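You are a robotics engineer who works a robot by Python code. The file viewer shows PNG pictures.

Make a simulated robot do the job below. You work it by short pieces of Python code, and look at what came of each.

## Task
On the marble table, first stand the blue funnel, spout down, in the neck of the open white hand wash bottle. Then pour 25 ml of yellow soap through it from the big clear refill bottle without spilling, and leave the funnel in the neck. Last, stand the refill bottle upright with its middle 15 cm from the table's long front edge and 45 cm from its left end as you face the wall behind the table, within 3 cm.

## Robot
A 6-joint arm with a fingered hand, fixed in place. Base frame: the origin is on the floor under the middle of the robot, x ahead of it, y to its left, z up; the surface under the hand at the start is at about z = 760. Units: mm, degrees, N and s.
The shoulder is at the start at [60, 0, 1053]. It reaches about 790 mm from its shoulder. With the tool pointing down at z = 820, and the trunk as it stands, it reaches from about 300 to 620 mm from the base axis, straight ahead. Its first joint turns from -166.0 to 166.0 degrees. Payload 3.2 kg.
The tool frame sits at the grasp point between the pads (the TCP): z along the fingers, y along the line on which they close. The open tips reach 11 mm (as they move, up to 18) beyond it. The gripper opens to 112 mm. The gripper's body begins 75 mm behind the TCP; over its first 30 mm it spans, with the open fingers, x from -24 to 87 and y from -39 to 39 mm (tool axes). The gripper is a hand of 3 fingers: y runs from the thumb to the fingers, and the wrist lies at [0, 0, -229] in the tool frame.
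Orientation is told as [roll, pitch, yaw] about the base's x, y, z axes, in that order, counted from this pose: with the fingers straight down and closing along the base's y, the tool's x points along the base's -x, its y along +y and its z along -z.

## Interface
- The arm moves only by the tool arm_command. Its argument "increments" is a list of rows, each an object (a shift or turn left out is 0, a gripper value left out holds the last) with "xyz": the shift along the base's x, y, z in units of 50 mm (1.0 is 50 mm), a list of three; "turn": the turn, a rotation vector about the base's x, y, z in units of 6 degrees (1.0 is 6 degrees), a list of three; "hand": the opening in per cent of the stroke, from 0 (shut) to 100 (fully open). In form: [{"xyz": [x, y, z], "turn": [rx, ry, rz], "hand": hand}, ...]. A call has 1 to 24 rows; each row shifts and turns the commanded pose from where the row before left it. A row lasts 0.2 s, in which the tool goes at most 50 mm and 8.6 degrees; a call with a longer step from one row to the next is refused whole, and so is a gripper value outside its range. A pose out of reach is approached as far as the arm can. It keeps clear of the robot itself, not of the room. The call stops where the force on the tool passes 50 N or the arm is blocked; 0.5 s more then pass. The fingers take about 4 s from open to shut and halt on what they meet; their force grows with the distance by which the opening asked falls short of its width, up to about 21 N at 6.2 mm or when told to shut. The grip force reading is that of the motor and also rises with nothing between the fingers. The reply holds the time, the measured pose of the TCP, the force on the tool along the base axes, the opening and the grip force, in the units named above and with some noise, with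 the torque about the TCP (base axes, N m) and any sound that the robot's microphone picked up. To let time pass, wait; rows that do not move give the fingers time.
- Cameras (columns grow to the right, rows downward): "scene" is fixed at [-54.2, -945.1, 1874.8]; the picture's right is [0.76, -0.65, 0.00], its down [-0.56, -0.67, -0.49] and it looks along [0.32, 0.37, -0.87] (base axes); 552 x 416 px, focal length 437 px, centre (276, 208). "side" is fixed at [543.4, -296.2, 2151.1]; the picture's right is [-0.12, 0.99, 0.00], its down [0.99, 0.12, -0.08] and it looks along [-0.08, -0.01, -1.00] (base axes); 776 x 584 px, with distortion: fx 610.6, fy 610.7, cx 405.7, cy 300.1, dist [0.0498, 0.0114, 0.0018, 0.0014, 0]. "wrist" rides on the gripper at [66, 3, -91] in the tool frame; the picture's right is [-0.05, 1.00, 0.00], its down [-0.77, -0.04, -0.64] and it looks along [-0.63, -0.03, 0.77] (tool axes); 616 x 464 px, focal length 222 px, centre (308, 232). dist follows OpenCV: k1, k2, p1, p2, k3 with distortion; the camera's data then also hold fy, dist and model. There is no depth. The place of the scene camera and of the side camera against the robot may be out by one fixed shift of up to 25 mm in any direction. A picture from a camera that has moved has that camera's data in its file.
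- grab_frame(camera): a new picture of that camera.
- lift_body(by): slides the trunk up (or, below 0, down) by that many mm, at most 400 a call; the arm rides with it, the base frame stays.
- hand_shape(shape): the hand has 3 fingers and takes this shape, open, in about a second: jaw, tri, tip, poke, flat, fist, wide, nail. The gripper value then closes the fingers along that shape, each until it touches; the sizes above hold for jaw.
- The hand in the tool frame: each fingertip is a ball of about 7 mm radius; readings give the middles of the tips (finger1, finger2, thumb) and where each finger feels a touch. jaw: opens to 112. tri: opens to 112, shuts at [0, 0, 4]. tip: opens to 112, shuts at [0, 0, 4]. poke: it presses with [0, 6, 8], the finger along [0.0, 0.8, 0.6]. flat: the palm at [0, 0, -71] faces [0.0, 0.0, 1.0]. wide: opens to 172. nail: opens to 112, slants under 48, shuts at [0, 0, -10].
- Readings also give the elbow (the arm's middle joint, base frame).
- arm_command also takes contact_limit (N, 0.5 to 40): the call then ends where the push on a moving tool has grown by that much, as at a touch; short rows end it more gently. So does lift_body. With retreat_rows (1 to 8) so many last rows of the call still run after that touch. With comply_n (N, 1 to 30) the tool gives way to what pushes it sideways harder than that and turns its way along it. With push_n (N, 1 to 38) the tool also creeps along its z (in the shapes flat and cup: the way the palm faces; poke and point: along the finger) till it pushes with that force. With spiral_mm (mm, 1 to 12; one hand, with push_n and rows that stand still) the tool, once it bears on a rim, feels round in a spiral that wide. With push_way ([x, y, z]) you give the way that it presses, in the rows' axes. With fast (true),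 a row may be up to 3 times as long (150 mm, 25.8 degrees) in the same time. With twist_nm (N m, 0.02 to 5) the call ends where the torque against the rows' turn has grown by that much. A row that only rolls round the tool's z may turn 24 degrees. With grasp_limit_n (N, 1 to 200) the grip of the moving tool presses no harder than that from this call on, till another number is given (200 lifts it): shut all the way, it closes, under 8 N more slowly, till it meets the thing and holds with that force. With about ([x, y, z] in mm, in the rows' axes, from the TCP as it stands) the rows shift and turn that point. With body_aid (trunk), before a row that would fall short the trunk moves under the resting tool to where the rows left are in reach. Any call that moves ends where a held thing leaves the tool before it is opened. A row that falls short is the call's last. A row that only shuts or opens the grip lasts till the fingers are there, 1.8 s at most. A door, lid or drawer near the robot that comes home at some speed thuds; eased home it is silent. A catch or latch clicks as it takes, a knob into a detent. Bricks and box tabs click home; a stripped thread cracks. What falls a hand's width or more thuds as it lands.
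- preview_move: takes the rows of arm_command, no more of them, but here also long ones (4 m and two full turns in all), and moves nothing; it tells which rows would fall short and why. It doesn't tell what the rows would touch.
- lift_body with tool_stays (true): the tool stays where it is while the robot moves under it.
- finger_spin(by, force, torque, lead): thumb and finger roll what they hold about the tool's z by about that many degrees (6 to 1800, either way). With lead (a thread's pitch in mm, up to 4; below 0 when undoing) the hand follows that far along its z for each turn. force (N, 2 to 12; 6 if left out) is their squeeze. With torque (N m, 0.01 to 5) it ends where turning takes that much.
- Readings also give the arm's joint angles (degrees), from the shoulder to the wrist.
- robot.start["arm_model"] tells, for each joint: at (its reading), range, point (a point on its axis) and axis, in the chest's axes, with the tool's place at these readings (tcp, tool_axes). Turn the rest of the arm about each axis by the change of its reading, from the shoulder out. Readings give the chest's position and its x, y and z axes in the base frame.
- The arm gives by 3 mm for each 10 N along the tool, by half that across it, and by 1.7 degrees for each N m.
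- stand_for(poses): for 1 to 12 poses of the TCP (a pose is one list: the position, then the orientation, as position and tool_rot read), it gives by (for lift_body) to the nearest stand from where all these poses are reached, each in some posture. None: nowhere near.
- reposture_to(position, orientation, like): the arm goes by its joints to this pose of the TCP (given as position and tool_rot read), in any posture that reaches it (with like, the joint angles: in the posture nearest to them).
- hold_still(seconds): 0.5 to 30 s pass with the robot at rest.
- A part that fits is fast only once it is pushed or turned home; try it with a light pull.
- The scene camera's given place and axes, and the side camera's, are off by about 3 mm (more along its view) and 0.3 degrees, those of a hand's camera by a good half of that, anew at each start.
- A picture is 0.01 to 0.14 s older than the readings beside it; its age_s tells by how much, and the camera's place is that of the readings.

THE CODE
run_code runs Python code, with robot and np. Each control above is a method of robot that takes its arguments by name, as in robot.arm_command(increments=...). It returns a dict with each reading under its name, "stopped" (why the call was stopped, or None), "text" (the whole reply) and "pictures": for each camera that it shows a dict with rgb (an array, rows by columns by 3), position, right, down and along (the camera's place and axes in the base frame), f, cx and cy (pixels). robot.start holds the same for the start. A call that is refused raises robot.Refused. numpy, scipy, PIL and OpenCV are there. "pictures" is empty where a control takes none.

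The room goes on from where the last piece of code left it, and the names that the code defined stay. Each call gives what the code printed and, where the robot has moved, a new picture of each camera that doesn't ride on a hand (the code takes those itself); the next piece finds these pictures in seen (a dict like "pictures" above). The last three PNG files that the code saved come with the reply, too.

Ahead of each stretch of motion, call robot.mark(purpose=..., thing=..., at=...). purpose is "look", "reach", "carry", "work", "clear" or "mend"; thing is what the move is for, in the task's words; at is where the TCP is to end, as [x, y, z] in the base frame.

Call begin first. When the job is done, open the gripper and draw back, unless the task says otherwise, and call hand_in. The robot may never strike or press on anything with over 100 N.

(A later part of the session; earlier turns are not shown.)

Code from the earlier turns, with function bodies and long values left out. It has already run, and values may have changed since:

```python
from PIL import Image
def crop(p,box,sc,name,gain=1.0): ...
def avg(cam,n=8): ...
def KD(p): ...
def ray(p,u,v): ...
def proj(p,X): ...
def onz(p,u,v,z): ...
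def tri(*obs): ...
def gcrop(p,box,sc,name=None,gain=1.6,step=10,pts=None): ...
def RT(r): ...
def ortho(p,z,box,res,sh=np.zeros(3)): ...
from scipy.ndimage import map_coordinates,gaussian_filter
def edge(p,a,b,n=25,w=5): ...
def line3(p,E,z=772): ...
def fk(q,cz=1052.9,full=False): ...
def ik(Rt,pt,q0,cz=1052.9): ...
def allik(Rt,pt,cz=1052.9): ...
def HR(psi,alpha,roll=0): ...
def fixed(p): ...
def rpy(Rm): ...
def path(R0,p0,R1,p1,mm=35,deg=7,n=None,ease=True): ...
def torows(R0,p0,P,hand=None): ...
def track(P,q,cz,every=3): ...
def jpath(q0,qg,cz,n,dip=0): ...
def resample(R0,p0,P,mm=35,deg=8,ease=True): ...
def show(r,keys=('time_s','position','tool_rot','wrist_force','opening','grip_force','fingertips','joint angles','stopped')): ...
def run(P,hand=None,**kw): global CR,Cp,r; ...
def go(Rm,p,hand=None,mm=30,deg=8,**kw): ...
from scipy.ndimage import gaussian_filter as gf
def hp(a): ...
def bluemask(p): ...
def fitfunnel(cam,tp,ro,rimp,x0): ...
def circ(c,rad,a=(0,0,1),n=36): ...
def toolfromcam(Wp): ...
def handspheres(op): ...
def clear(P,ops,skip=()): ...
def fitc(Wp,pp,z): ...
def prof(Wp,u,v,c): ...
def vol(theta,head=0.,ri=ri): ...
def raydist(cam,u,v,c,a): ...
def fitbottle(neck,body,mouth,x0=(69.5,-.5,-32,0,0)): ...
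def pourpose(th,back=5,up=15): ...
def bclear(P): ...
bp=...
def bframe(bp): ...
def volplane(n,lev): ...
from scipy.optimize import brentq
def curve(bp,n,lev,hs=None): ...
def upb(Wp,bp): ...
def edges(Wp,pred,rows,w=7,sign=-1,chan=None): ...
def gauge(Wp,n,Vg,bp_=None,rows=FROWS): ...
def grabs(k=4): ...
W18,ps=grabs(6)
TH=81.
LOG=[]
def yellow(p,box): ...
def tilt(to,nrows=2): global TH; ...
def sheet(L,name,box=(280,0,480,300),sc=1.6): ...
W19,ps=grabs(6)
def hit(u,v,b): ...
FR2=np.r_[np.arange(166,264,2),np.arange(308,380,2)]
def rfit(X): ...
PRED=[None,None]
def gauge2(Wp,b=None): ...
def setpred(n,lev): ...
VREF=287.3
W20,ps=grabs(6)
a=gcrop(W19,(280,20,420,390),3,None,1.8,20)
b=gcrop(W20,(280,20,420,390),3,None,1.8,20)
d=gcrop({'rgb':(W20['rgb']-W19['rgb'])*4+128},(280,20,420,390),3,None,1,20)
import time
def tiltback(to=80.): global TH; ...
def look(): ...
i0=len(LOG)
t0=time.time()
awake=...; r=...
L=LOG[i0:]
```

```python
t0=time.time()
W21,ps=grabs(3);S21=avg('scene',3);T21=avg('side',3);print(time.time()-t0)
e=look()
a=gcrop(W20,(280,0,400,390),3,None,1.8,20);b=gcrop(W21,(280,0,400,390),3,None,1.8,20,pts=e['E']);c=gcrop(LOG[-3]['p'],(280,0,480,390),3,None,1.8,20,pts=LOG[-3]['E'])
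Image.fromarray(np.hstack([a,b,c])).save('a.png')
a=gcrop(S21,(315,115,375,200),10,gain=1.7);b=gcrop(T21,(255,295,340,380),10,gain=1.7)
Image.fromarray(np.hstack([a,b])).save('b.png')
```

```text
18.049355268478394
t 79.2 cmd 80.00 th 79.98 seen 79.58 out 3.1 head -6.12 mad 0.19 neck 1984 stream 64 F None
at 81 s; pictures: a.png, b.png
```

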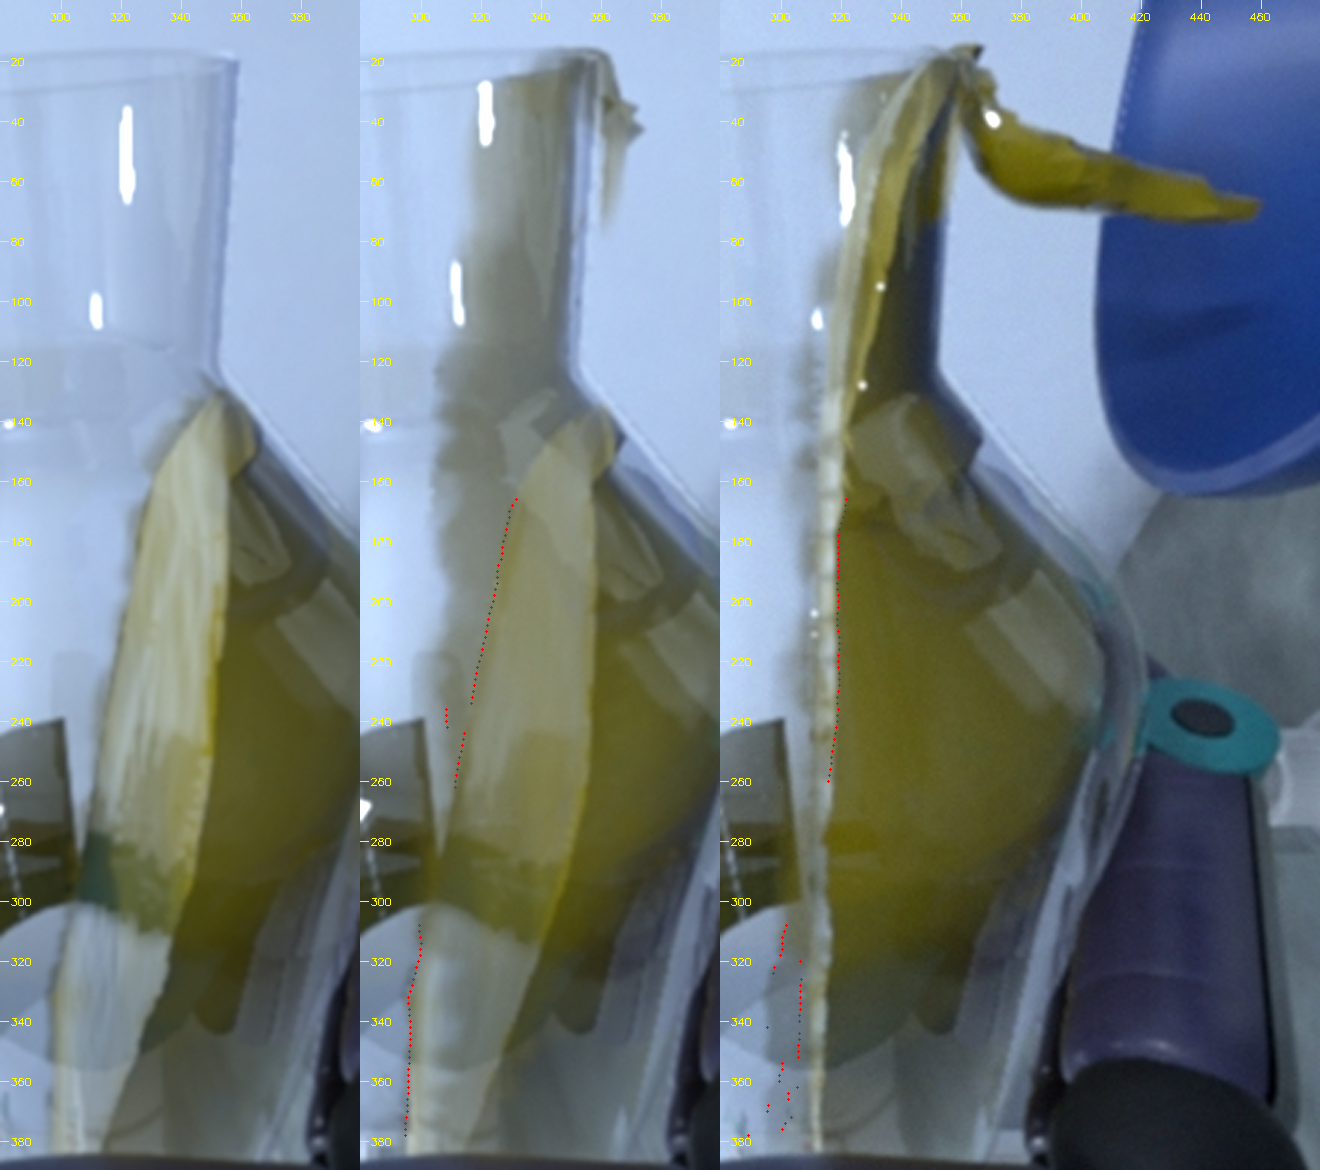

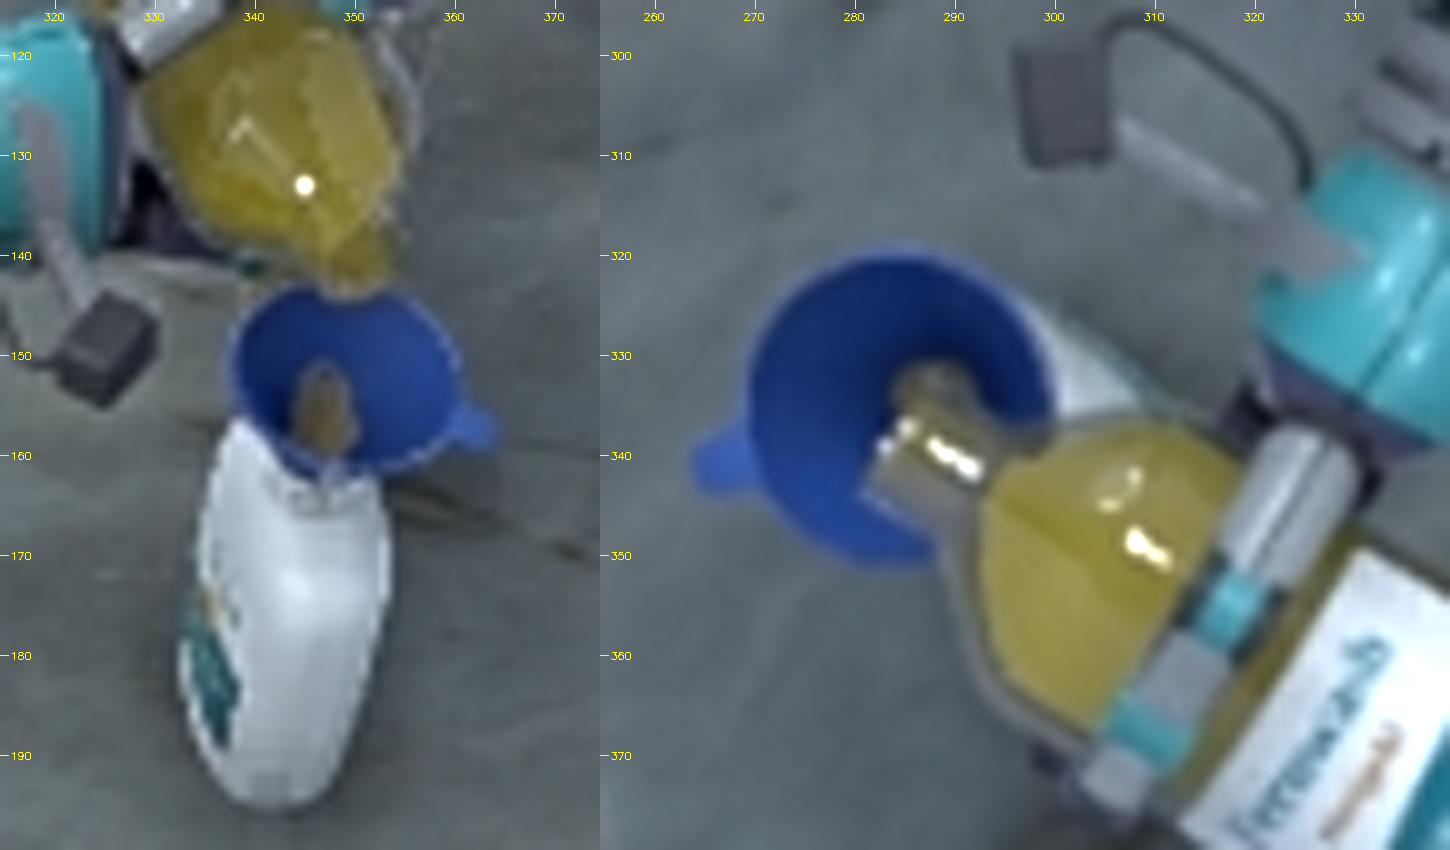

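```python
NR3=np.arange(215,320,4)
def nearlev(p,u0,u1,chan=None):
    im=p['rgb'].astype(np.float32);g=gf(np.log(im[...,2]+8),(1.5,0.8));us=np.arange(u0,u1,.05);E=[]
    for v in NR3:
        gr=-np.gradient(map_coordinates(g[v],[us],order=3));E.append((us[np.argmax(gr)],v))
    X=np.array([hit(u,v,bp)[0] for u,v in E]);return np.array(E),X
for nm,Wp,u0,u1 in(('20',W20,335,370),('21',W21,335,370),('flow',LOG[-3]['p'],310,345)):
    E,X=nearlev(Wp,u0,u1);print(nm,E[::4,0].round(1),X[::4,0].round(0),X[::4,1].round(2),X.mean(0).round(2))
for Wp in(W20,W21):
    Ef=edges(Wp,PRED[0],FR2,w=5);f=rfit(np.array([hit(u,v,bp)[1] for u,v in Ef]));print(f[:3],'y at h=131',(f[4]-131*f[3][0])/f[3][1])
def pp(th): return pourpose(th,np.interp(th,[80,86],[6,2]),np.interp(th,[72,81,87],[35,23.5,23.5]))
print([bclear([pp(x)])['funnel'][0] for x in(80,82,84,86,87.5)])
print(robot.grab_frame(camera='wrist')['text'])
```

```text
20 [354.1 349.  349.5 349.3 346.3 343.3 337.6] [154. 152. 150. 148. 146. 142. 139.] [11.57 10.27 10.21  9.99  9.25  8.69  7.54] [146.54   9.48 -27.99]
21 [357.9 356.3 356.6 354.3 350.9 347.4 341.3] [154. 152. 150. 148. 145. 142. 138.] [12.39 11.84 11.7  11.04 10.21  9.56  8.33] [146.24  10.59 -27.78]
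flow [318.7 318.5 318.  317.4 315.1 315.6 317.4] [155. 153. 151. 149. 147. 143. 140.] [4.27 4.12 3.91 3.68 3.11 3.1  3.34] [147.58   3.61 -28.66]
(np.float64(287.00175850332937), np.float64(80.47177573904862), np.float64(0.1548988904224089)) y at h=131 8.494179571823945
(np.float64(284.0766274083252), np.float64(79.57016197650212), np.float64(0.20739424494852265)) y at h=131 9.62904072668866
[5, 4, 4, 4, 5]
taken
at 81 s; pictures: none, as the robot has not moved
```

```python
def tilt2(to,k):
    global TH
    run([pp(x) for x in np.linspace(TH,to,k+1)[1:]]);TH=to
L2=[];t0=time.time()
try:
    tilt2(87.5,5);ts=r['time_s']-0.1
    while True:
        r=robot.hold_still(seconds=0.6 if L2 else 0.9)
        p=robot.grab_frame(camera='wrist')['pictures']['wrist']
        E,X=nearlev(p,312,345);y=np.nanmean(np.sort(X[:,1]-0.05*(X[:,0]-147))[3:-3]);tn=r['time_s']
        L2.append(dict(t=tn,y=y,p=p,E=E))
        T=np.array([a['t'] for a in L2]);Y=np.array([a['y'] for a in L2])*10.9*1.12
        rate0=np.clip(np.polyfit(T[:5],Y[:5],1)[0],1,8) if len(L2)>1 else 3.5
        rate=np.polyfit(T[-4:],Y[-4:],1)[0] if len(L2)>1 else 3.5
        out=2.7+rate0*(T[0]-ts)+Y[-1]-Y[0]
        print(f"t {tn-ts:.1f} th {np.degrees(np.arccos(upb(p,bp)[0])):.2f} y {y:.3f} rate {rate:.2f} out {out:.1f} st {yellow(p,(365,0,430,100))} F {r.get('mean force')[2]} wall {time.time()-t0:.0f}")
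        if out+0.7*rate>21.5 or tn-ts>14 or time.time()-t0>200:break
except Exception as ex: print('ERR',ex)
tilt2(80,3);print('back',r['time_s']-ts)
k=np.linspace(0,len(L2)-1,4).astype(int);sheet([L2[i] for i in k],'a.png',(280,0,560,385),1.3)
```

```text
t 1.1 th 87.34 y 3.883 rate 3.50 out 6.5 st 1267 F -2.89 wall 13
t 1.8 th 87.34 y 4.068 rate 3.23 out 8.5 st 1277 F -2.91 wall 20
t 2.6 th 87.34 y 3.995 rate 0.87 out 5.2 st 1158 F -2.59 wall 27
t 3.4 th 87.35 y 4.135 rate 1.07 out 6.9 st 276 F -2.86 wall 31
t 4.1 th 87.35 y 4.137 rate 0.55 out 6.9 st 276 F -2.9 wall 34
t 4.9 th 87.34 y 4.137 rate 0.69 out 6.9 st 277 F -3.24 wall 36
t 5.5 th 87.34 y 4.139 rate 0.02 out 6.9 st 277 F -2.98 wall 38
t 6.1 th 87.35 y 4.138 rate 0.01 out 6.9 st 275 F -2.75 wall 39
t 6.7 th 87.34 y 4.141 rate 0.02 out 7.0 st 278 F -2.62 wall 41
t 7.3 th 87.35 y 4.135 rate -0.02 out 6.9 st 275 F -3.05 wall 43
t 7.9 th 87.34 y 4.140 rate -0.00 out 6.9 st 274 F -2.67 wall 45
t 8.5 th 87.35 y 4.136 rate -0.02 out 6.9 st 278 F -3.15 wall 48
t 9.1 th 87.34 y 4.143 rate 0.04 out 7.0 st 281 F -2.99 wall 49
t 9.7 th 87.34 y 4.144 rate 0.04 out 7.0 st 278 F -3.04 wall 51
t 10.3 th 87.34 y 4.139 rate 0.02 out 6.9 st 281 F -2.43 wall 53
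t 10.9 th 87.34 y 4.141 rate -0.02 out 6.9 st 276 F -3.08 wall 55
t 11.5 th 87.34 y 4.140 rate -0.02 out 6.9 st 276 F -2.94 wall 57
t 12.1 th 87.35 y 4.144 rate 0.02 out 7.0 st 280 F -2.75 wall 59
t 12.7 th 87.34 y 4.141 rate 0.01 out 7.0 st 280 F -2.82 wall 61
t 13.3 th 87.34 y 4.143 rate 0.01 out 7.0 st 276 F -2.51 wall 63
t 13.9 th 87.34 y 4.139 rate -0.03 out 6.9 st 286 F -3.12 wall 65
t 14.5 th 87.34 y 4.141 rate -0.01 out 7.0 st 281 F -3.16 wall 67
back 15.399999999999991
at 98 s; pictures: scene, side, a.png
```

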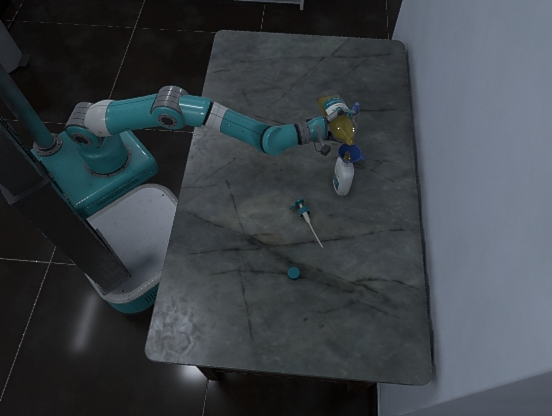

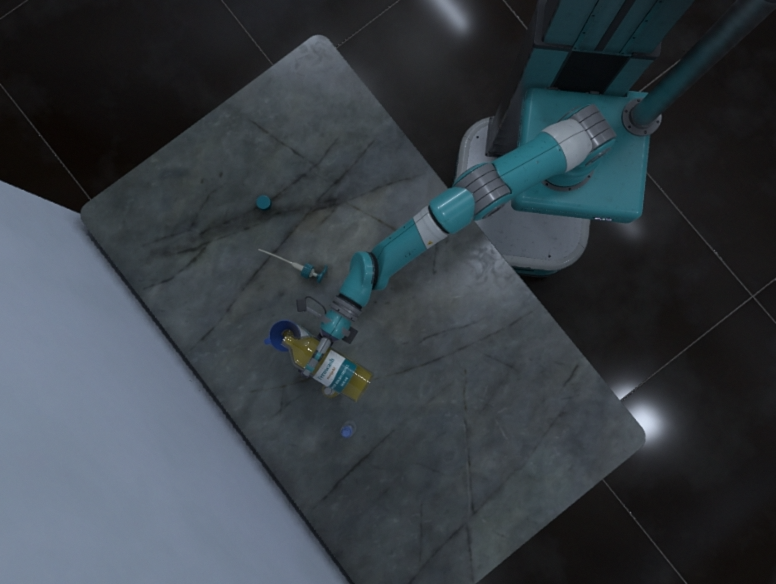

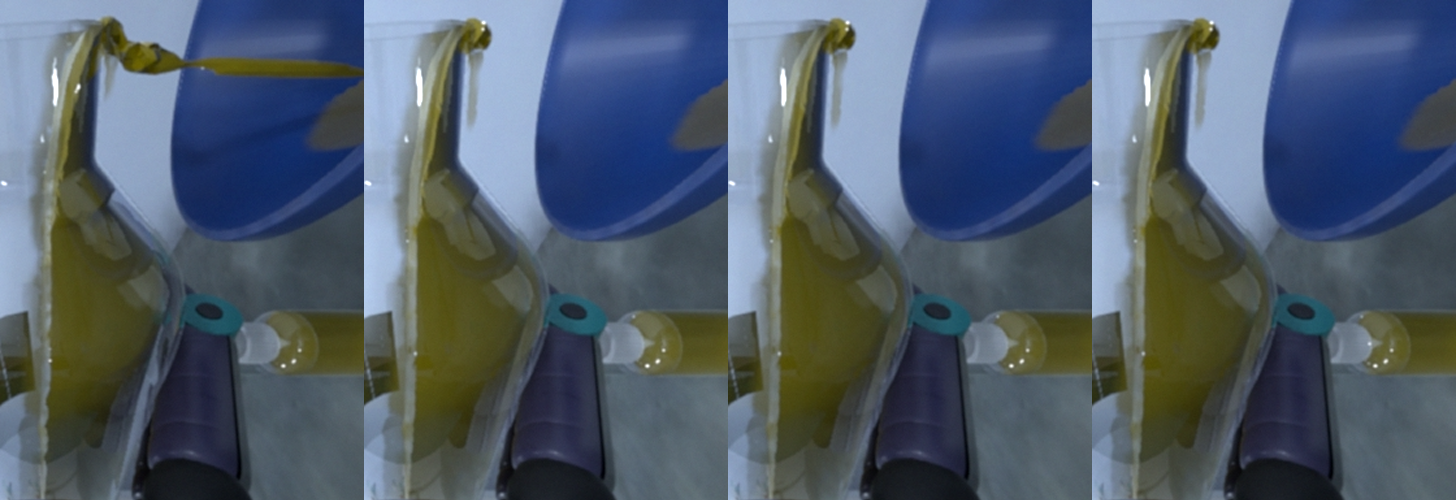

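```python
r=robot.hold_still(seconds=1.0)
W22,ps=grabs(3);S22=avg('scene',2);T22=avg('side',2)
def rest(Wp,Vg):
    n=upb(Wp,bp);n=np.array([n[0]+.006,n[1],0]);n/=np.linalg.norm(n);setpred(n,brentq(lambda l:volplane(n,l)-Vg,-50,200))
    Ef=edges(Wp,PRED[0],FR2,w=4);f=rfit(np.array([hit(u,v,bp)[1] for u,v in Ef]));E,X=nearlev(Wp,335,385)
    print('out %.1f seen %.2f mad %.2f'%(VREF-f[0],f[1],f[2]),'th',np.degrees(np.arccos(upb(Wp,bp)[0])).round(2),'nz',upb(Wp,bp)[2].round(4),'near',X.mean(0).round(2));return np.vstack([Ef,E])
rest(W18,287);rest(W21,284);E=rest(W22,280)
a=gcrop(W21,(280,0,400,390),3,None,1.8,20);b=gcrop(W22,(280,0,400,390),3,None,1.8,20,pts=E)
Image.fromarray(np.hstack([a,b])).save('a.png')
a=gcrop(S22,(315,115,375,200),10,gain=1.7);b=gcrop(T22,(255,295,340,380),10,gain=1.7)
Image.fromarray(np.hstack([a,b])).save('b.png')
sheet(L2[:4],'c.png',(290,0,530,200),1.6)
```

```text
out -0.3 seen 80.40 mad 0.20 th 80.73 nz 0.0068 near [146.53   9.48 -27.99]
out 3.5 seen 79.56 mad 0.19 th 79.98 nz 0.0049 near [146.24  10.59 -27.78]
out 7.9 seen 79.56 mad 0.21 th 79.97 nz 0.0037 near [145.99  11.42 -27.6 ]
at 102 s; pictures: scene, side, a.png, b.png, c.png
```

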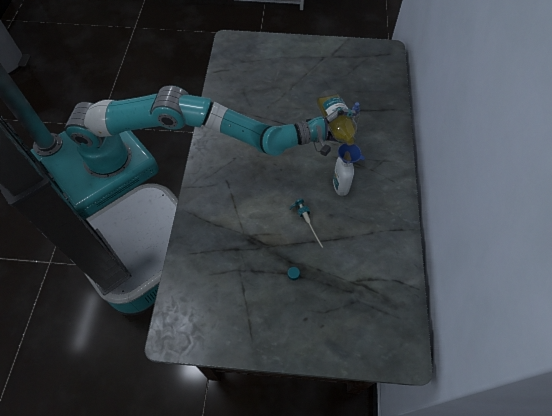

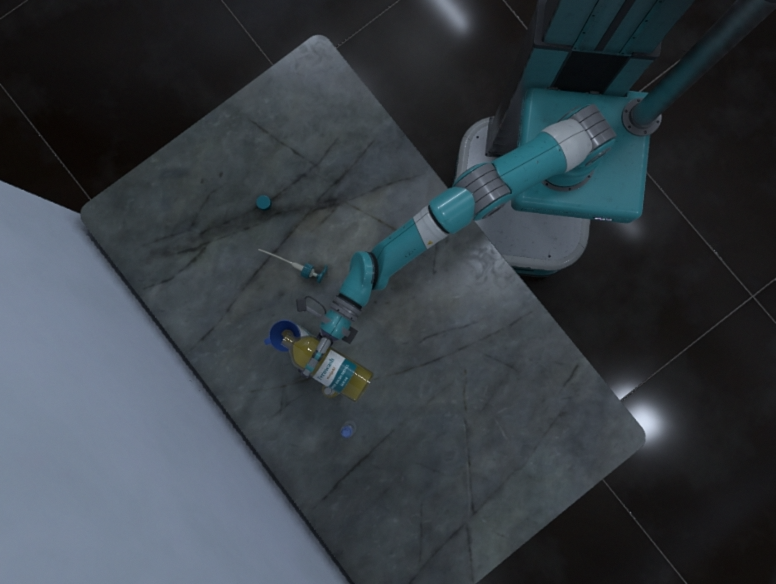

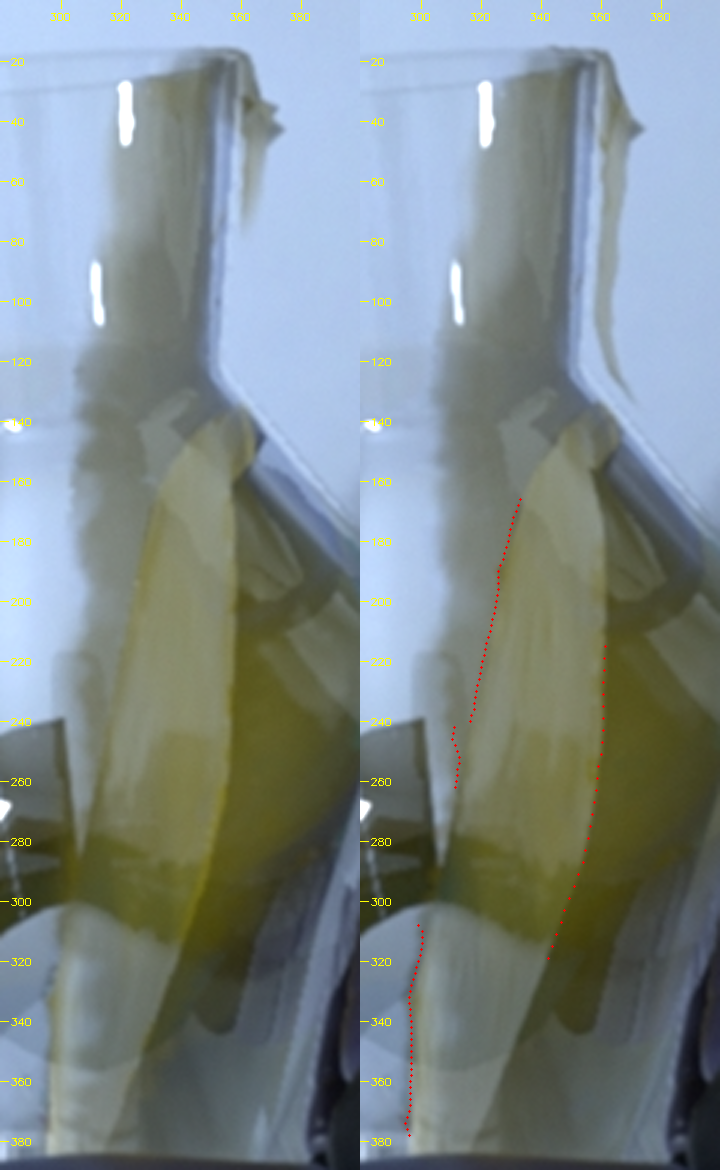

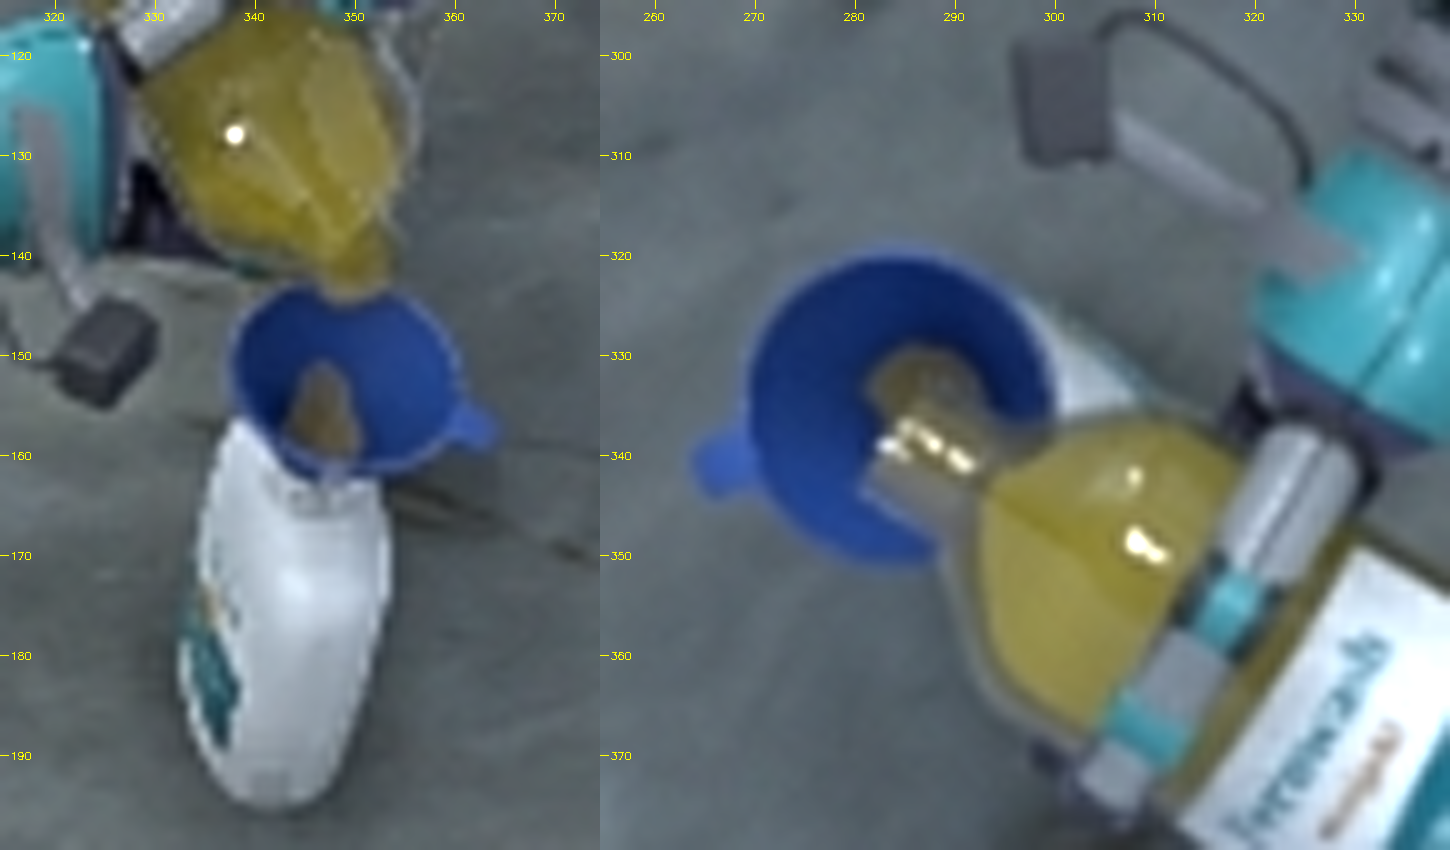

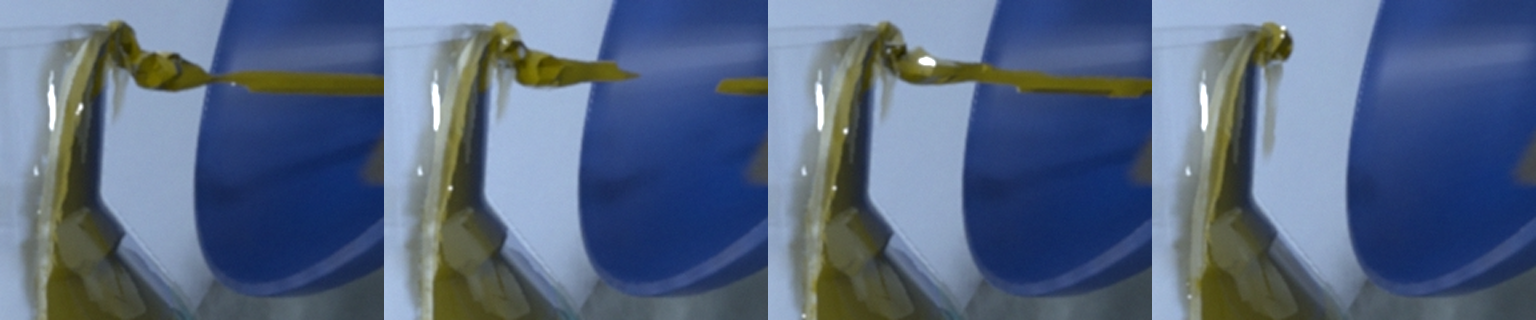

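```python
L3=[];t0=time.time()
try:
    tilt2(88.7,4);ts=r['time_s']-0.1
    while True:
        r=robot.hold_still(seconds=0.5 if L3 else 0.8)
        p=robot.grab_frame(camera='wrist')['pictures']['wrist']
        E,X=nearlev(p,305,340);y=np.nanmean(np.sort(X[:,1]-0.03*(X[:,0]-147))[4:-4]);tn=r['time_s']
        L3.append(dict(t=tn,y=y,p=p,E=E))
        T=np.array([a['t'] for a in L3]);Y=np.array([a['y'] for a in L3])*10.9*1.05
        rate0=np.clip(np.polyfit(T[:5],Y[:5],1)[0],2,6) if len(L3)>1 else 3.5
        rate=np.clip(np.polyfit(T[-5:],Y[-5:],1)[0],1,7) if len(L3)>1 else 3.5
        out=8+rate0*(T[0]-ts)+Y[-1]-Y[0];st=yellow(p,(365,0,430,100))
        print(f"t {tn-ts:.1f} th {np.degrees(np.arccos(upb(p,bp)[0])):.2f} y {y:.3f} rate {rate:.2f} out {out:.1f} st {st} F {r.get('mean force')[2]} wall {time.time()-t0:.0f}")
        if out+0.7*rate>24 or tn-ts>7 or (st<400 and len(L3)>2):break
except Exception as ex: print('ERR',ex)
tilt2(80,3);print('back',r['time_s']-ts)
T23a=robot.grab_frame(camera='side')['pictures']['side'];S23a=robot.grab_frame(camera='scene')['pictures']['scene']
r=robot.hold_still(seconds=2.0)
W23,ps=grabs(3)
for vg in(272,262,252):E=rest(W23,vg)
E=rest(W23,262)
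k=np.linspace(0,len(L3)-1,4).astype(int)
Image.fromarray(np.hstack([gcrop(L3[i]['p'],(280,0,616,385),1.3,None,1.6,0,pts=L3[i]['E']) for i in k])).save('a.png')
a=gcrop(W22,(280,0,400,390),3,None,1.8,20);b=gcrop(W23,(280,0,400,390),3,None,1.8,20,pts=E)
Image.fromarray(np.hstack([a,b])).save('b.png')
a=gcrop(S23a,(315,115,375,200),10,gain=1.7);b=gcrop(T23a,(255,295,340,380),10,gain=1.7)
Image.fromarray(np.hstack([a,b])).save('c.png')
```

```text
t 1.0 th 88.48 y 3.011 rate 3.50 out 11.5 st 1947 F -2.92 wall 12
t 1.6 th 88.48 y 3.364 rate 6.75 out 18.0 st 1753 F -2.78 wall 19
t 2.3 th 88.48 y 3.418 rate 3.51 out 16.2 st 1826 F -2.56 wall 25
t 3.0 th 88.48 y 3.603 rate 3.09 out 17.9 st 1461 F -3.17 wall 31
t 3.6 th 88.49 y 3.641 rate 2.59 out 17.8 st 579 F -2.61 wall 35
t 4.3 th 88.49 y 3.640 rate 1.33 out 17.8 st 576 F -3.2 wall 38
t 5.0 th 88.49 y 3.638 rate 1.00 out 17.8 st 588 F -3.01 wall 41
t 5.7 th 88.49 y 3.641 rate 1.00 out 17.8 st 589 F -2.95 wall 43
t 6.2 th 88.49 y 3.643 rate 1.00 out 17.8 st 593 F -2.43 wall 45
t 6.8 th 88.49 y 3.639 rate 1.00 out 17.8 st 583 F -2.66 wall 47
t 7.3 th 88.49 y 3.641 rate 1.00 out 17.8 st 578 F -2.61 wall 49
back 8.299999999999997
out 20.1 seen 79.37 mad 0.21 th 79.84 nz 0.0015 near [145.72  12.28 -27.4 ]
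out 20.1 seen 79.37 mad 0.20 th 79.84 nz 0.0015 near [145.72  12.28 -27.4 ]
out 20.1 seen 79.37 mad 0.20 th 79.84 nz 0.0015 near [145.72  12.28 -27.4 ]
out 20.1 seen 79.37 mad 0.20 th 79.84 nz 0.0015 near [145.72  12.28 -27.4 ]
at 114 s; pictures: scene, side, a.png, b.png, c.png
```

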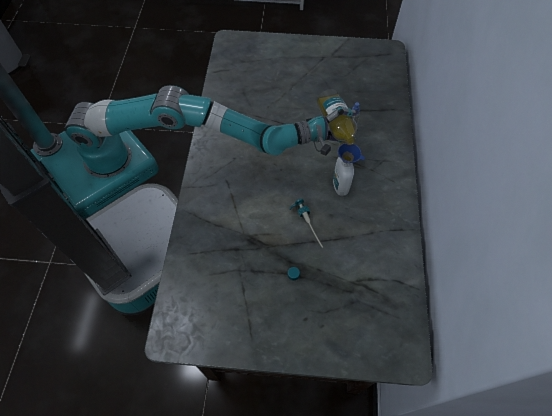

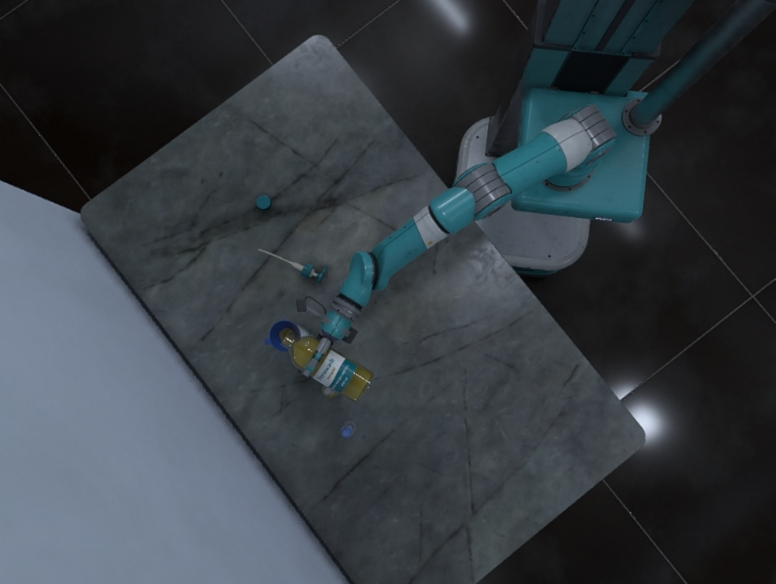

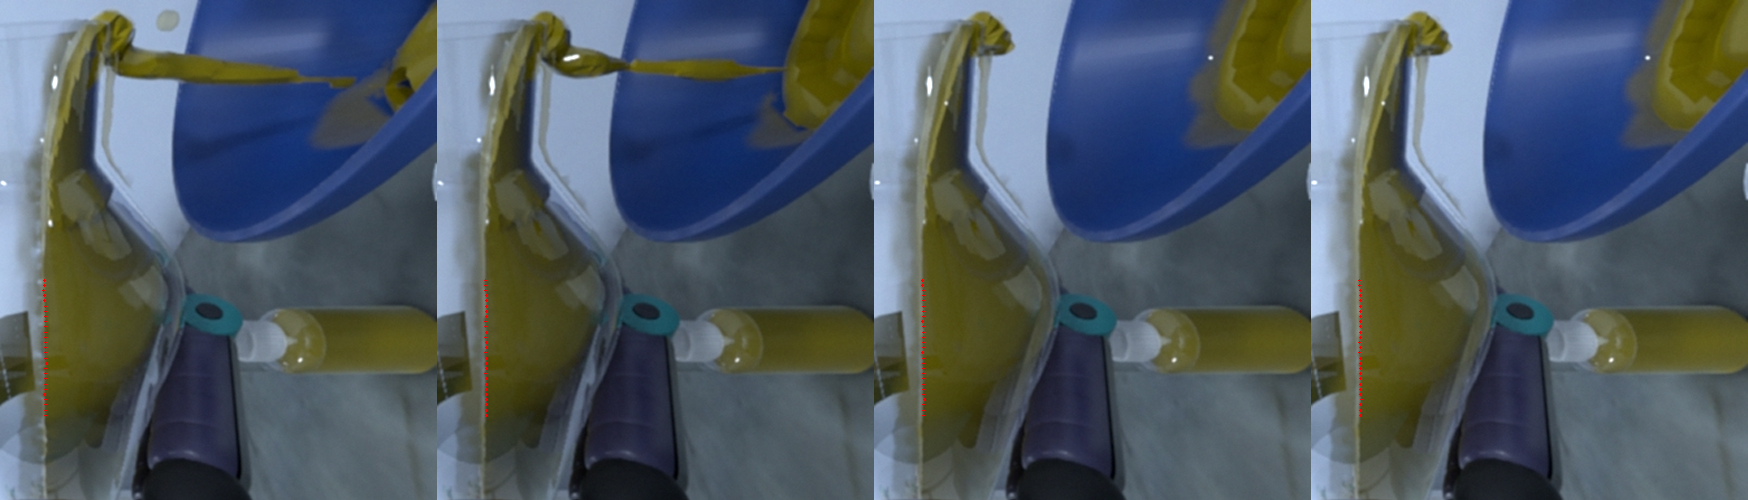

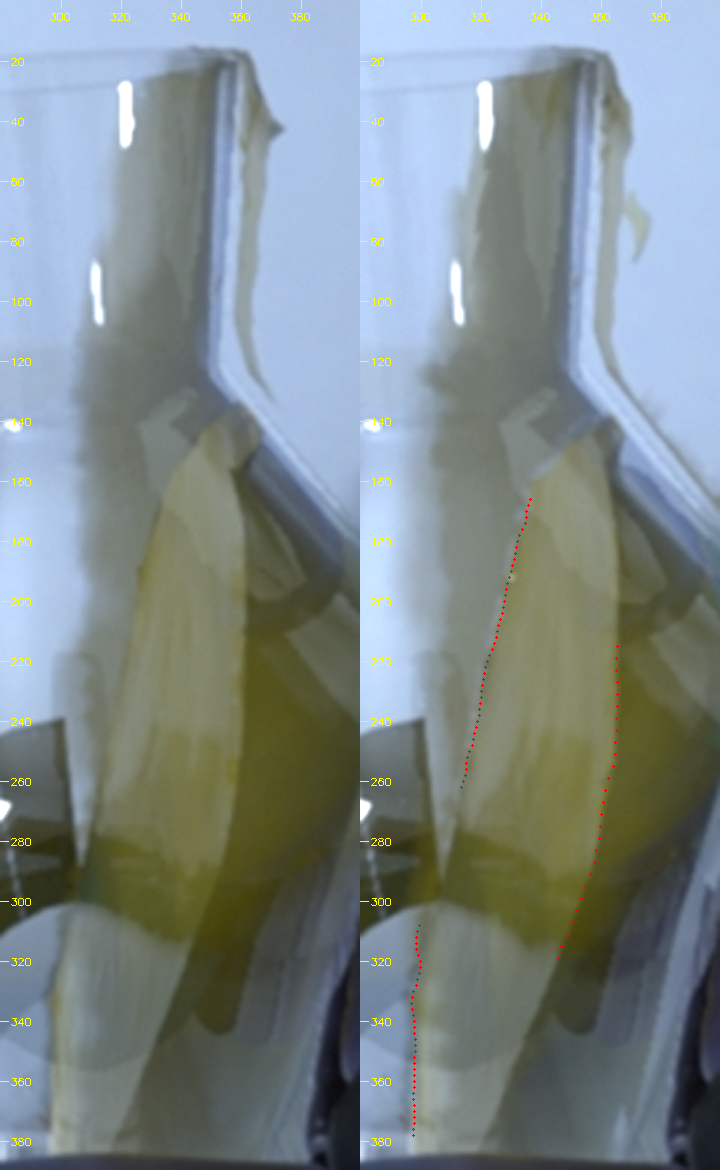

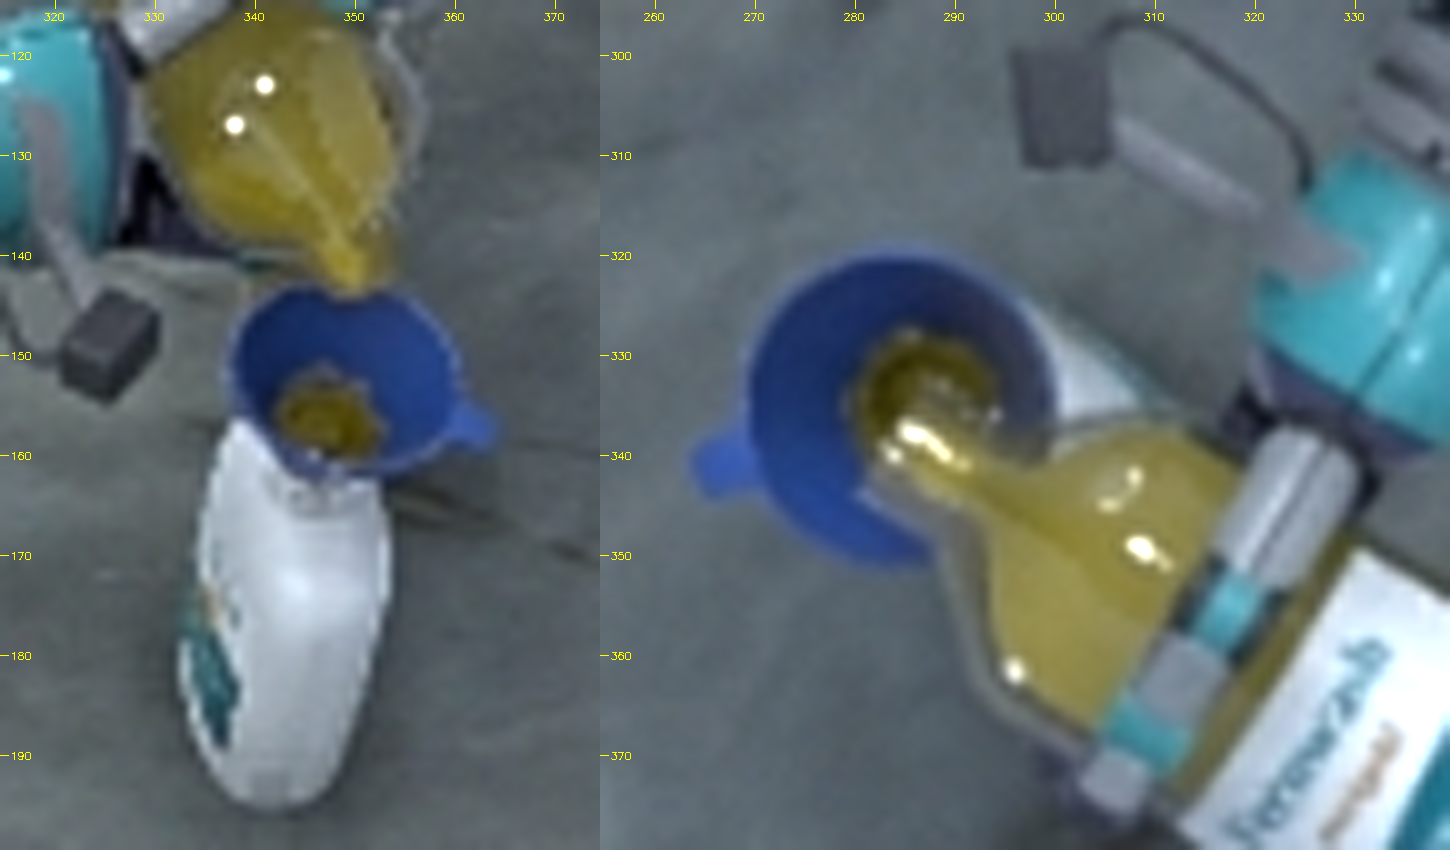

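```python
P=[pp(x) for x in np.linspace(80,88.7,5)[1:]]+[pp(88.7)]*12+[pp(x) for x in np.linspace(88.7,80,4)[1:]]
run(P);TH=80
r=robot.hold_still(seconds=2.5);show(r)
W24,ps=grabs(3);E=rest(W24,262)
T24=avg('side',2);S24=avg('scene',2)
a=gcrop(W23,(280,0,440,390),3,None,1.8,20);b=gcrop(W24,(280,0,440,390),3,None,1.8,20,pts=E)
Image.fromarray(np.hstack([a,b])).save('b.png')
a=gcrop(S24,(315,115,375,200),10,gain=1.7);b=gcrop(T24,(255,295,340,380),10,gain=1.7)
Image.fromarray(np.hstack([a,b])).save('c.png')
```

```text
time_s: 120.5
position: [605.2, -494.8, 950.2]
tool_rot: [-90.0, 10.2, 65.0]
wrist_force: [0.2, 0.1, -3.0]
mean force: [-0.09, 0.12, -2.63]
wrist_torque: [-0.17, -0.03, -0.02]
opening: 40.2
grip_force: 20.4
fingertips: [[9.9, 19.4, 2.6], [-10.3, 20.6, 3.4], [0.1, -29.8, 2.8]]
touch: [[9.9, 31.4, -19.7], [-10.3, 31.9, -20.4], [0.5, -31.8, -15.7]]
joint angles: [49.9, 58.9, 0.0, 55.2, 120.9, 39.6, 23.0]
out 21.7 seen 79.43 mad 0.24 th 79.78 nz 0.001 near [145.66  12.46 -27.35]
at 121 s; pictures: scene, side, b.png, c.png
```

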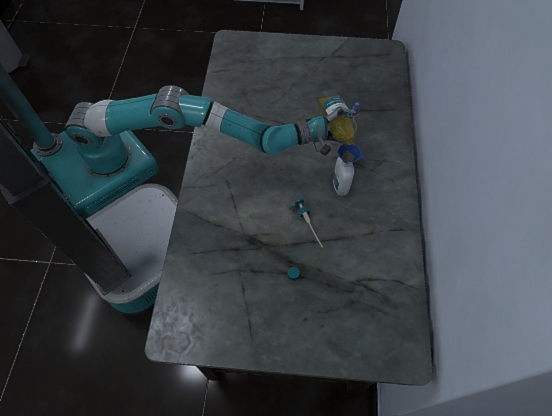

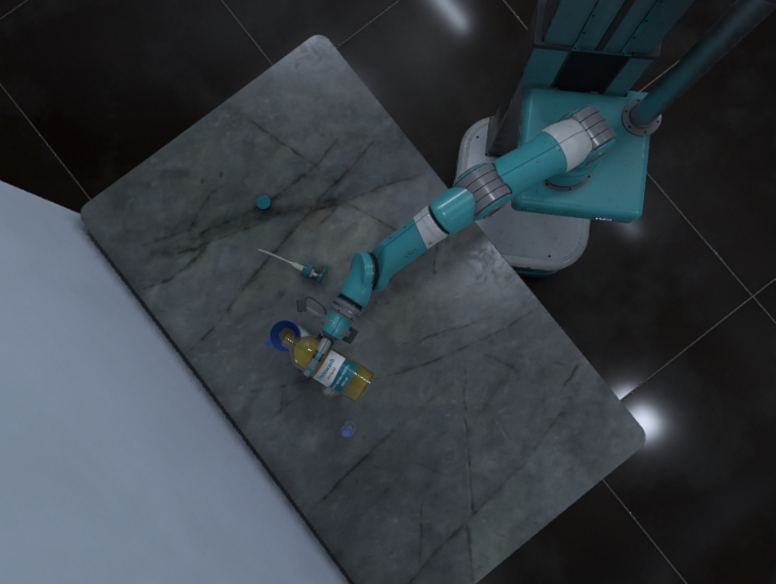

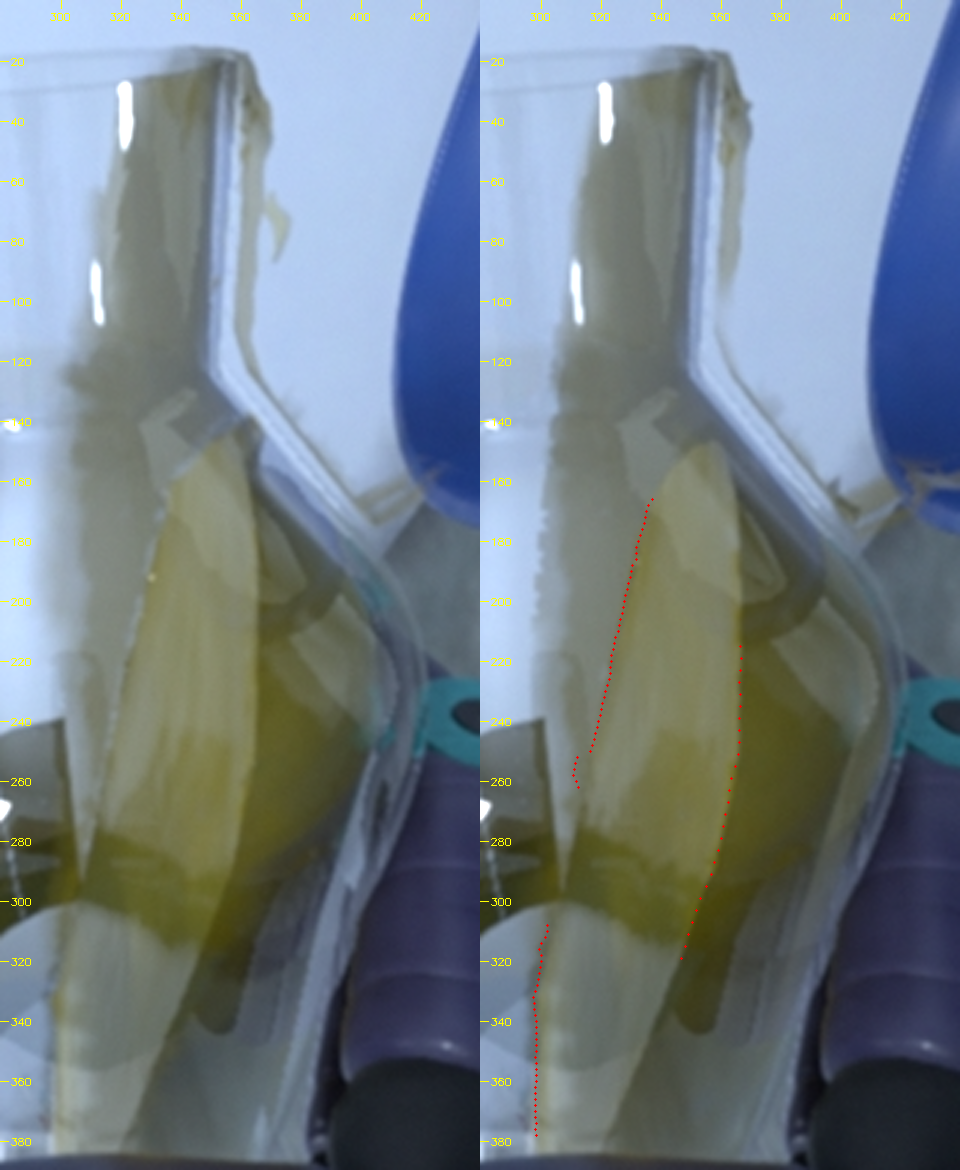

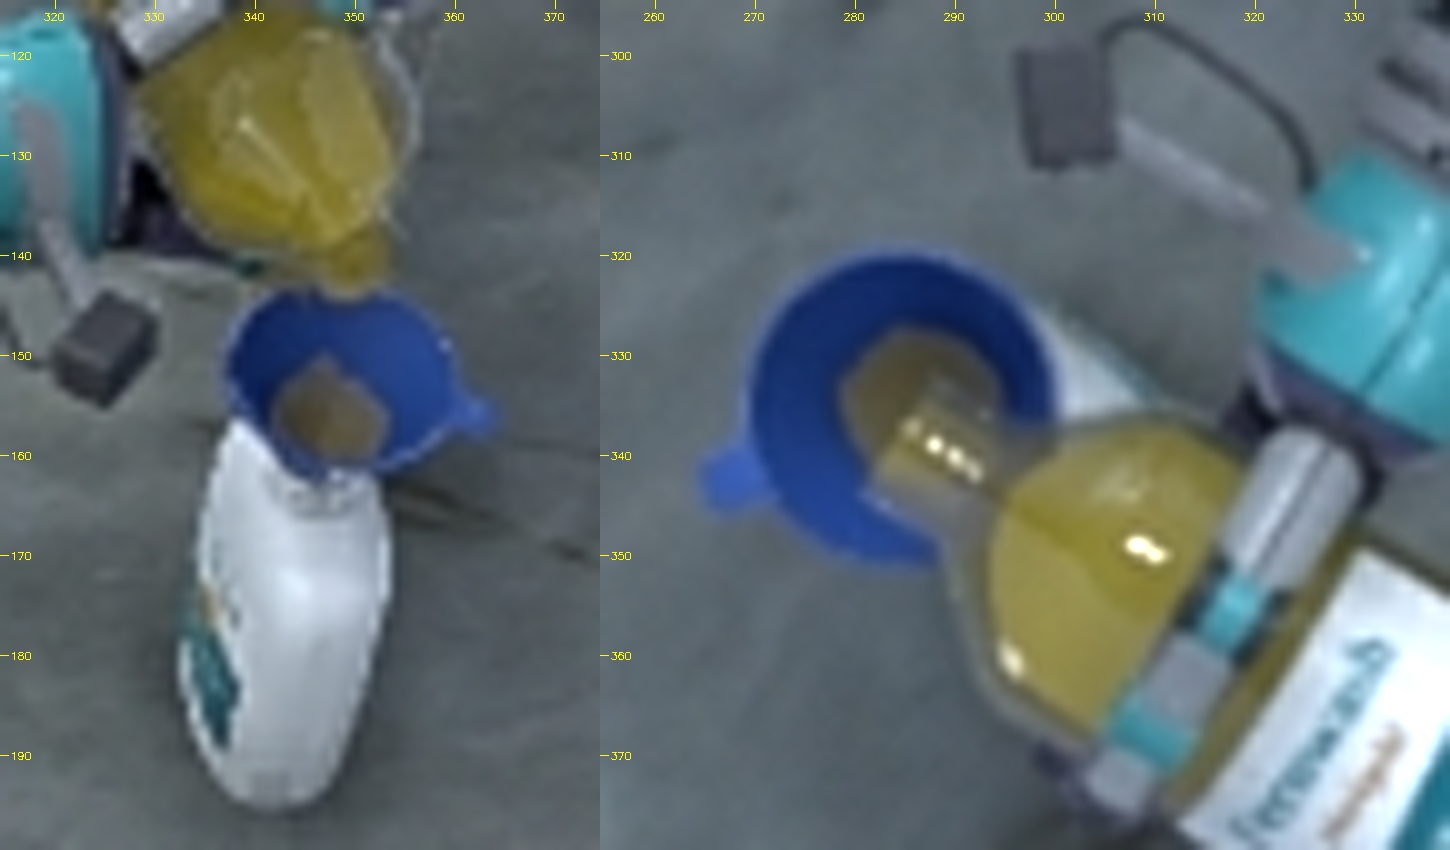

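```python
P=[pourpose(th,b,u) for th,b,u in((79.5,6,29),(77,7,35),(73,8,41),(68,10,48),(64,11,53),(62,12,56))]
print([bclear([x])['funnel'][0] for x in P],clear(P,[45]*6,('refill',))['funnel'])
run(P);TH=62
r=robot.hold_still(seconds=10);show(r)
W25,ps=grabs(6)
gcrop(W25,(0,0,616,464),2,'a.png',1.6,20)
n=upb(W25,bp);print(n)
pts=[curve(bp,n,brentq(lambda l:volplane(n,l)-v,-50,200))[0][::3] for v in(287,262)]
gcrop(W25,(230,170,430,390),5,'b.png',1.7,10,pts=np.vstack(pts))
```

```text
[6, 10, 11, 14, 15, 16] (8, 5)
time_s: 132.2
position: [604.8, -494.2, 959.5]
tool_rot: [-90.0, 27.8, 65.2]
wrist_force: [0.8, -0.4, -2.2]
mean force: [-0.02, 0.05, -2.82]
wrist_torque: [-0.17, -0.06, 0.01]
opening: 40.2
grip_force: 20.2
fingertips: [[9.9, 19.4, 2.6], [-10.3, 20.6, 3.4], [0.1, -29.8, 2.8]]
touch: [[10.3, 32.3, -18.5], [-9.7, 31.8, -19.8], [-0.1, -30.7, -16.2]]
joint angles: [49.8, 57.8, 0.0, 55.6, 120.6, 39.1, 6.2]
[ 0.4666492  -0.88437749  0.01131777]
at 132 s; pictures: scene, side, a.png, b.png
```

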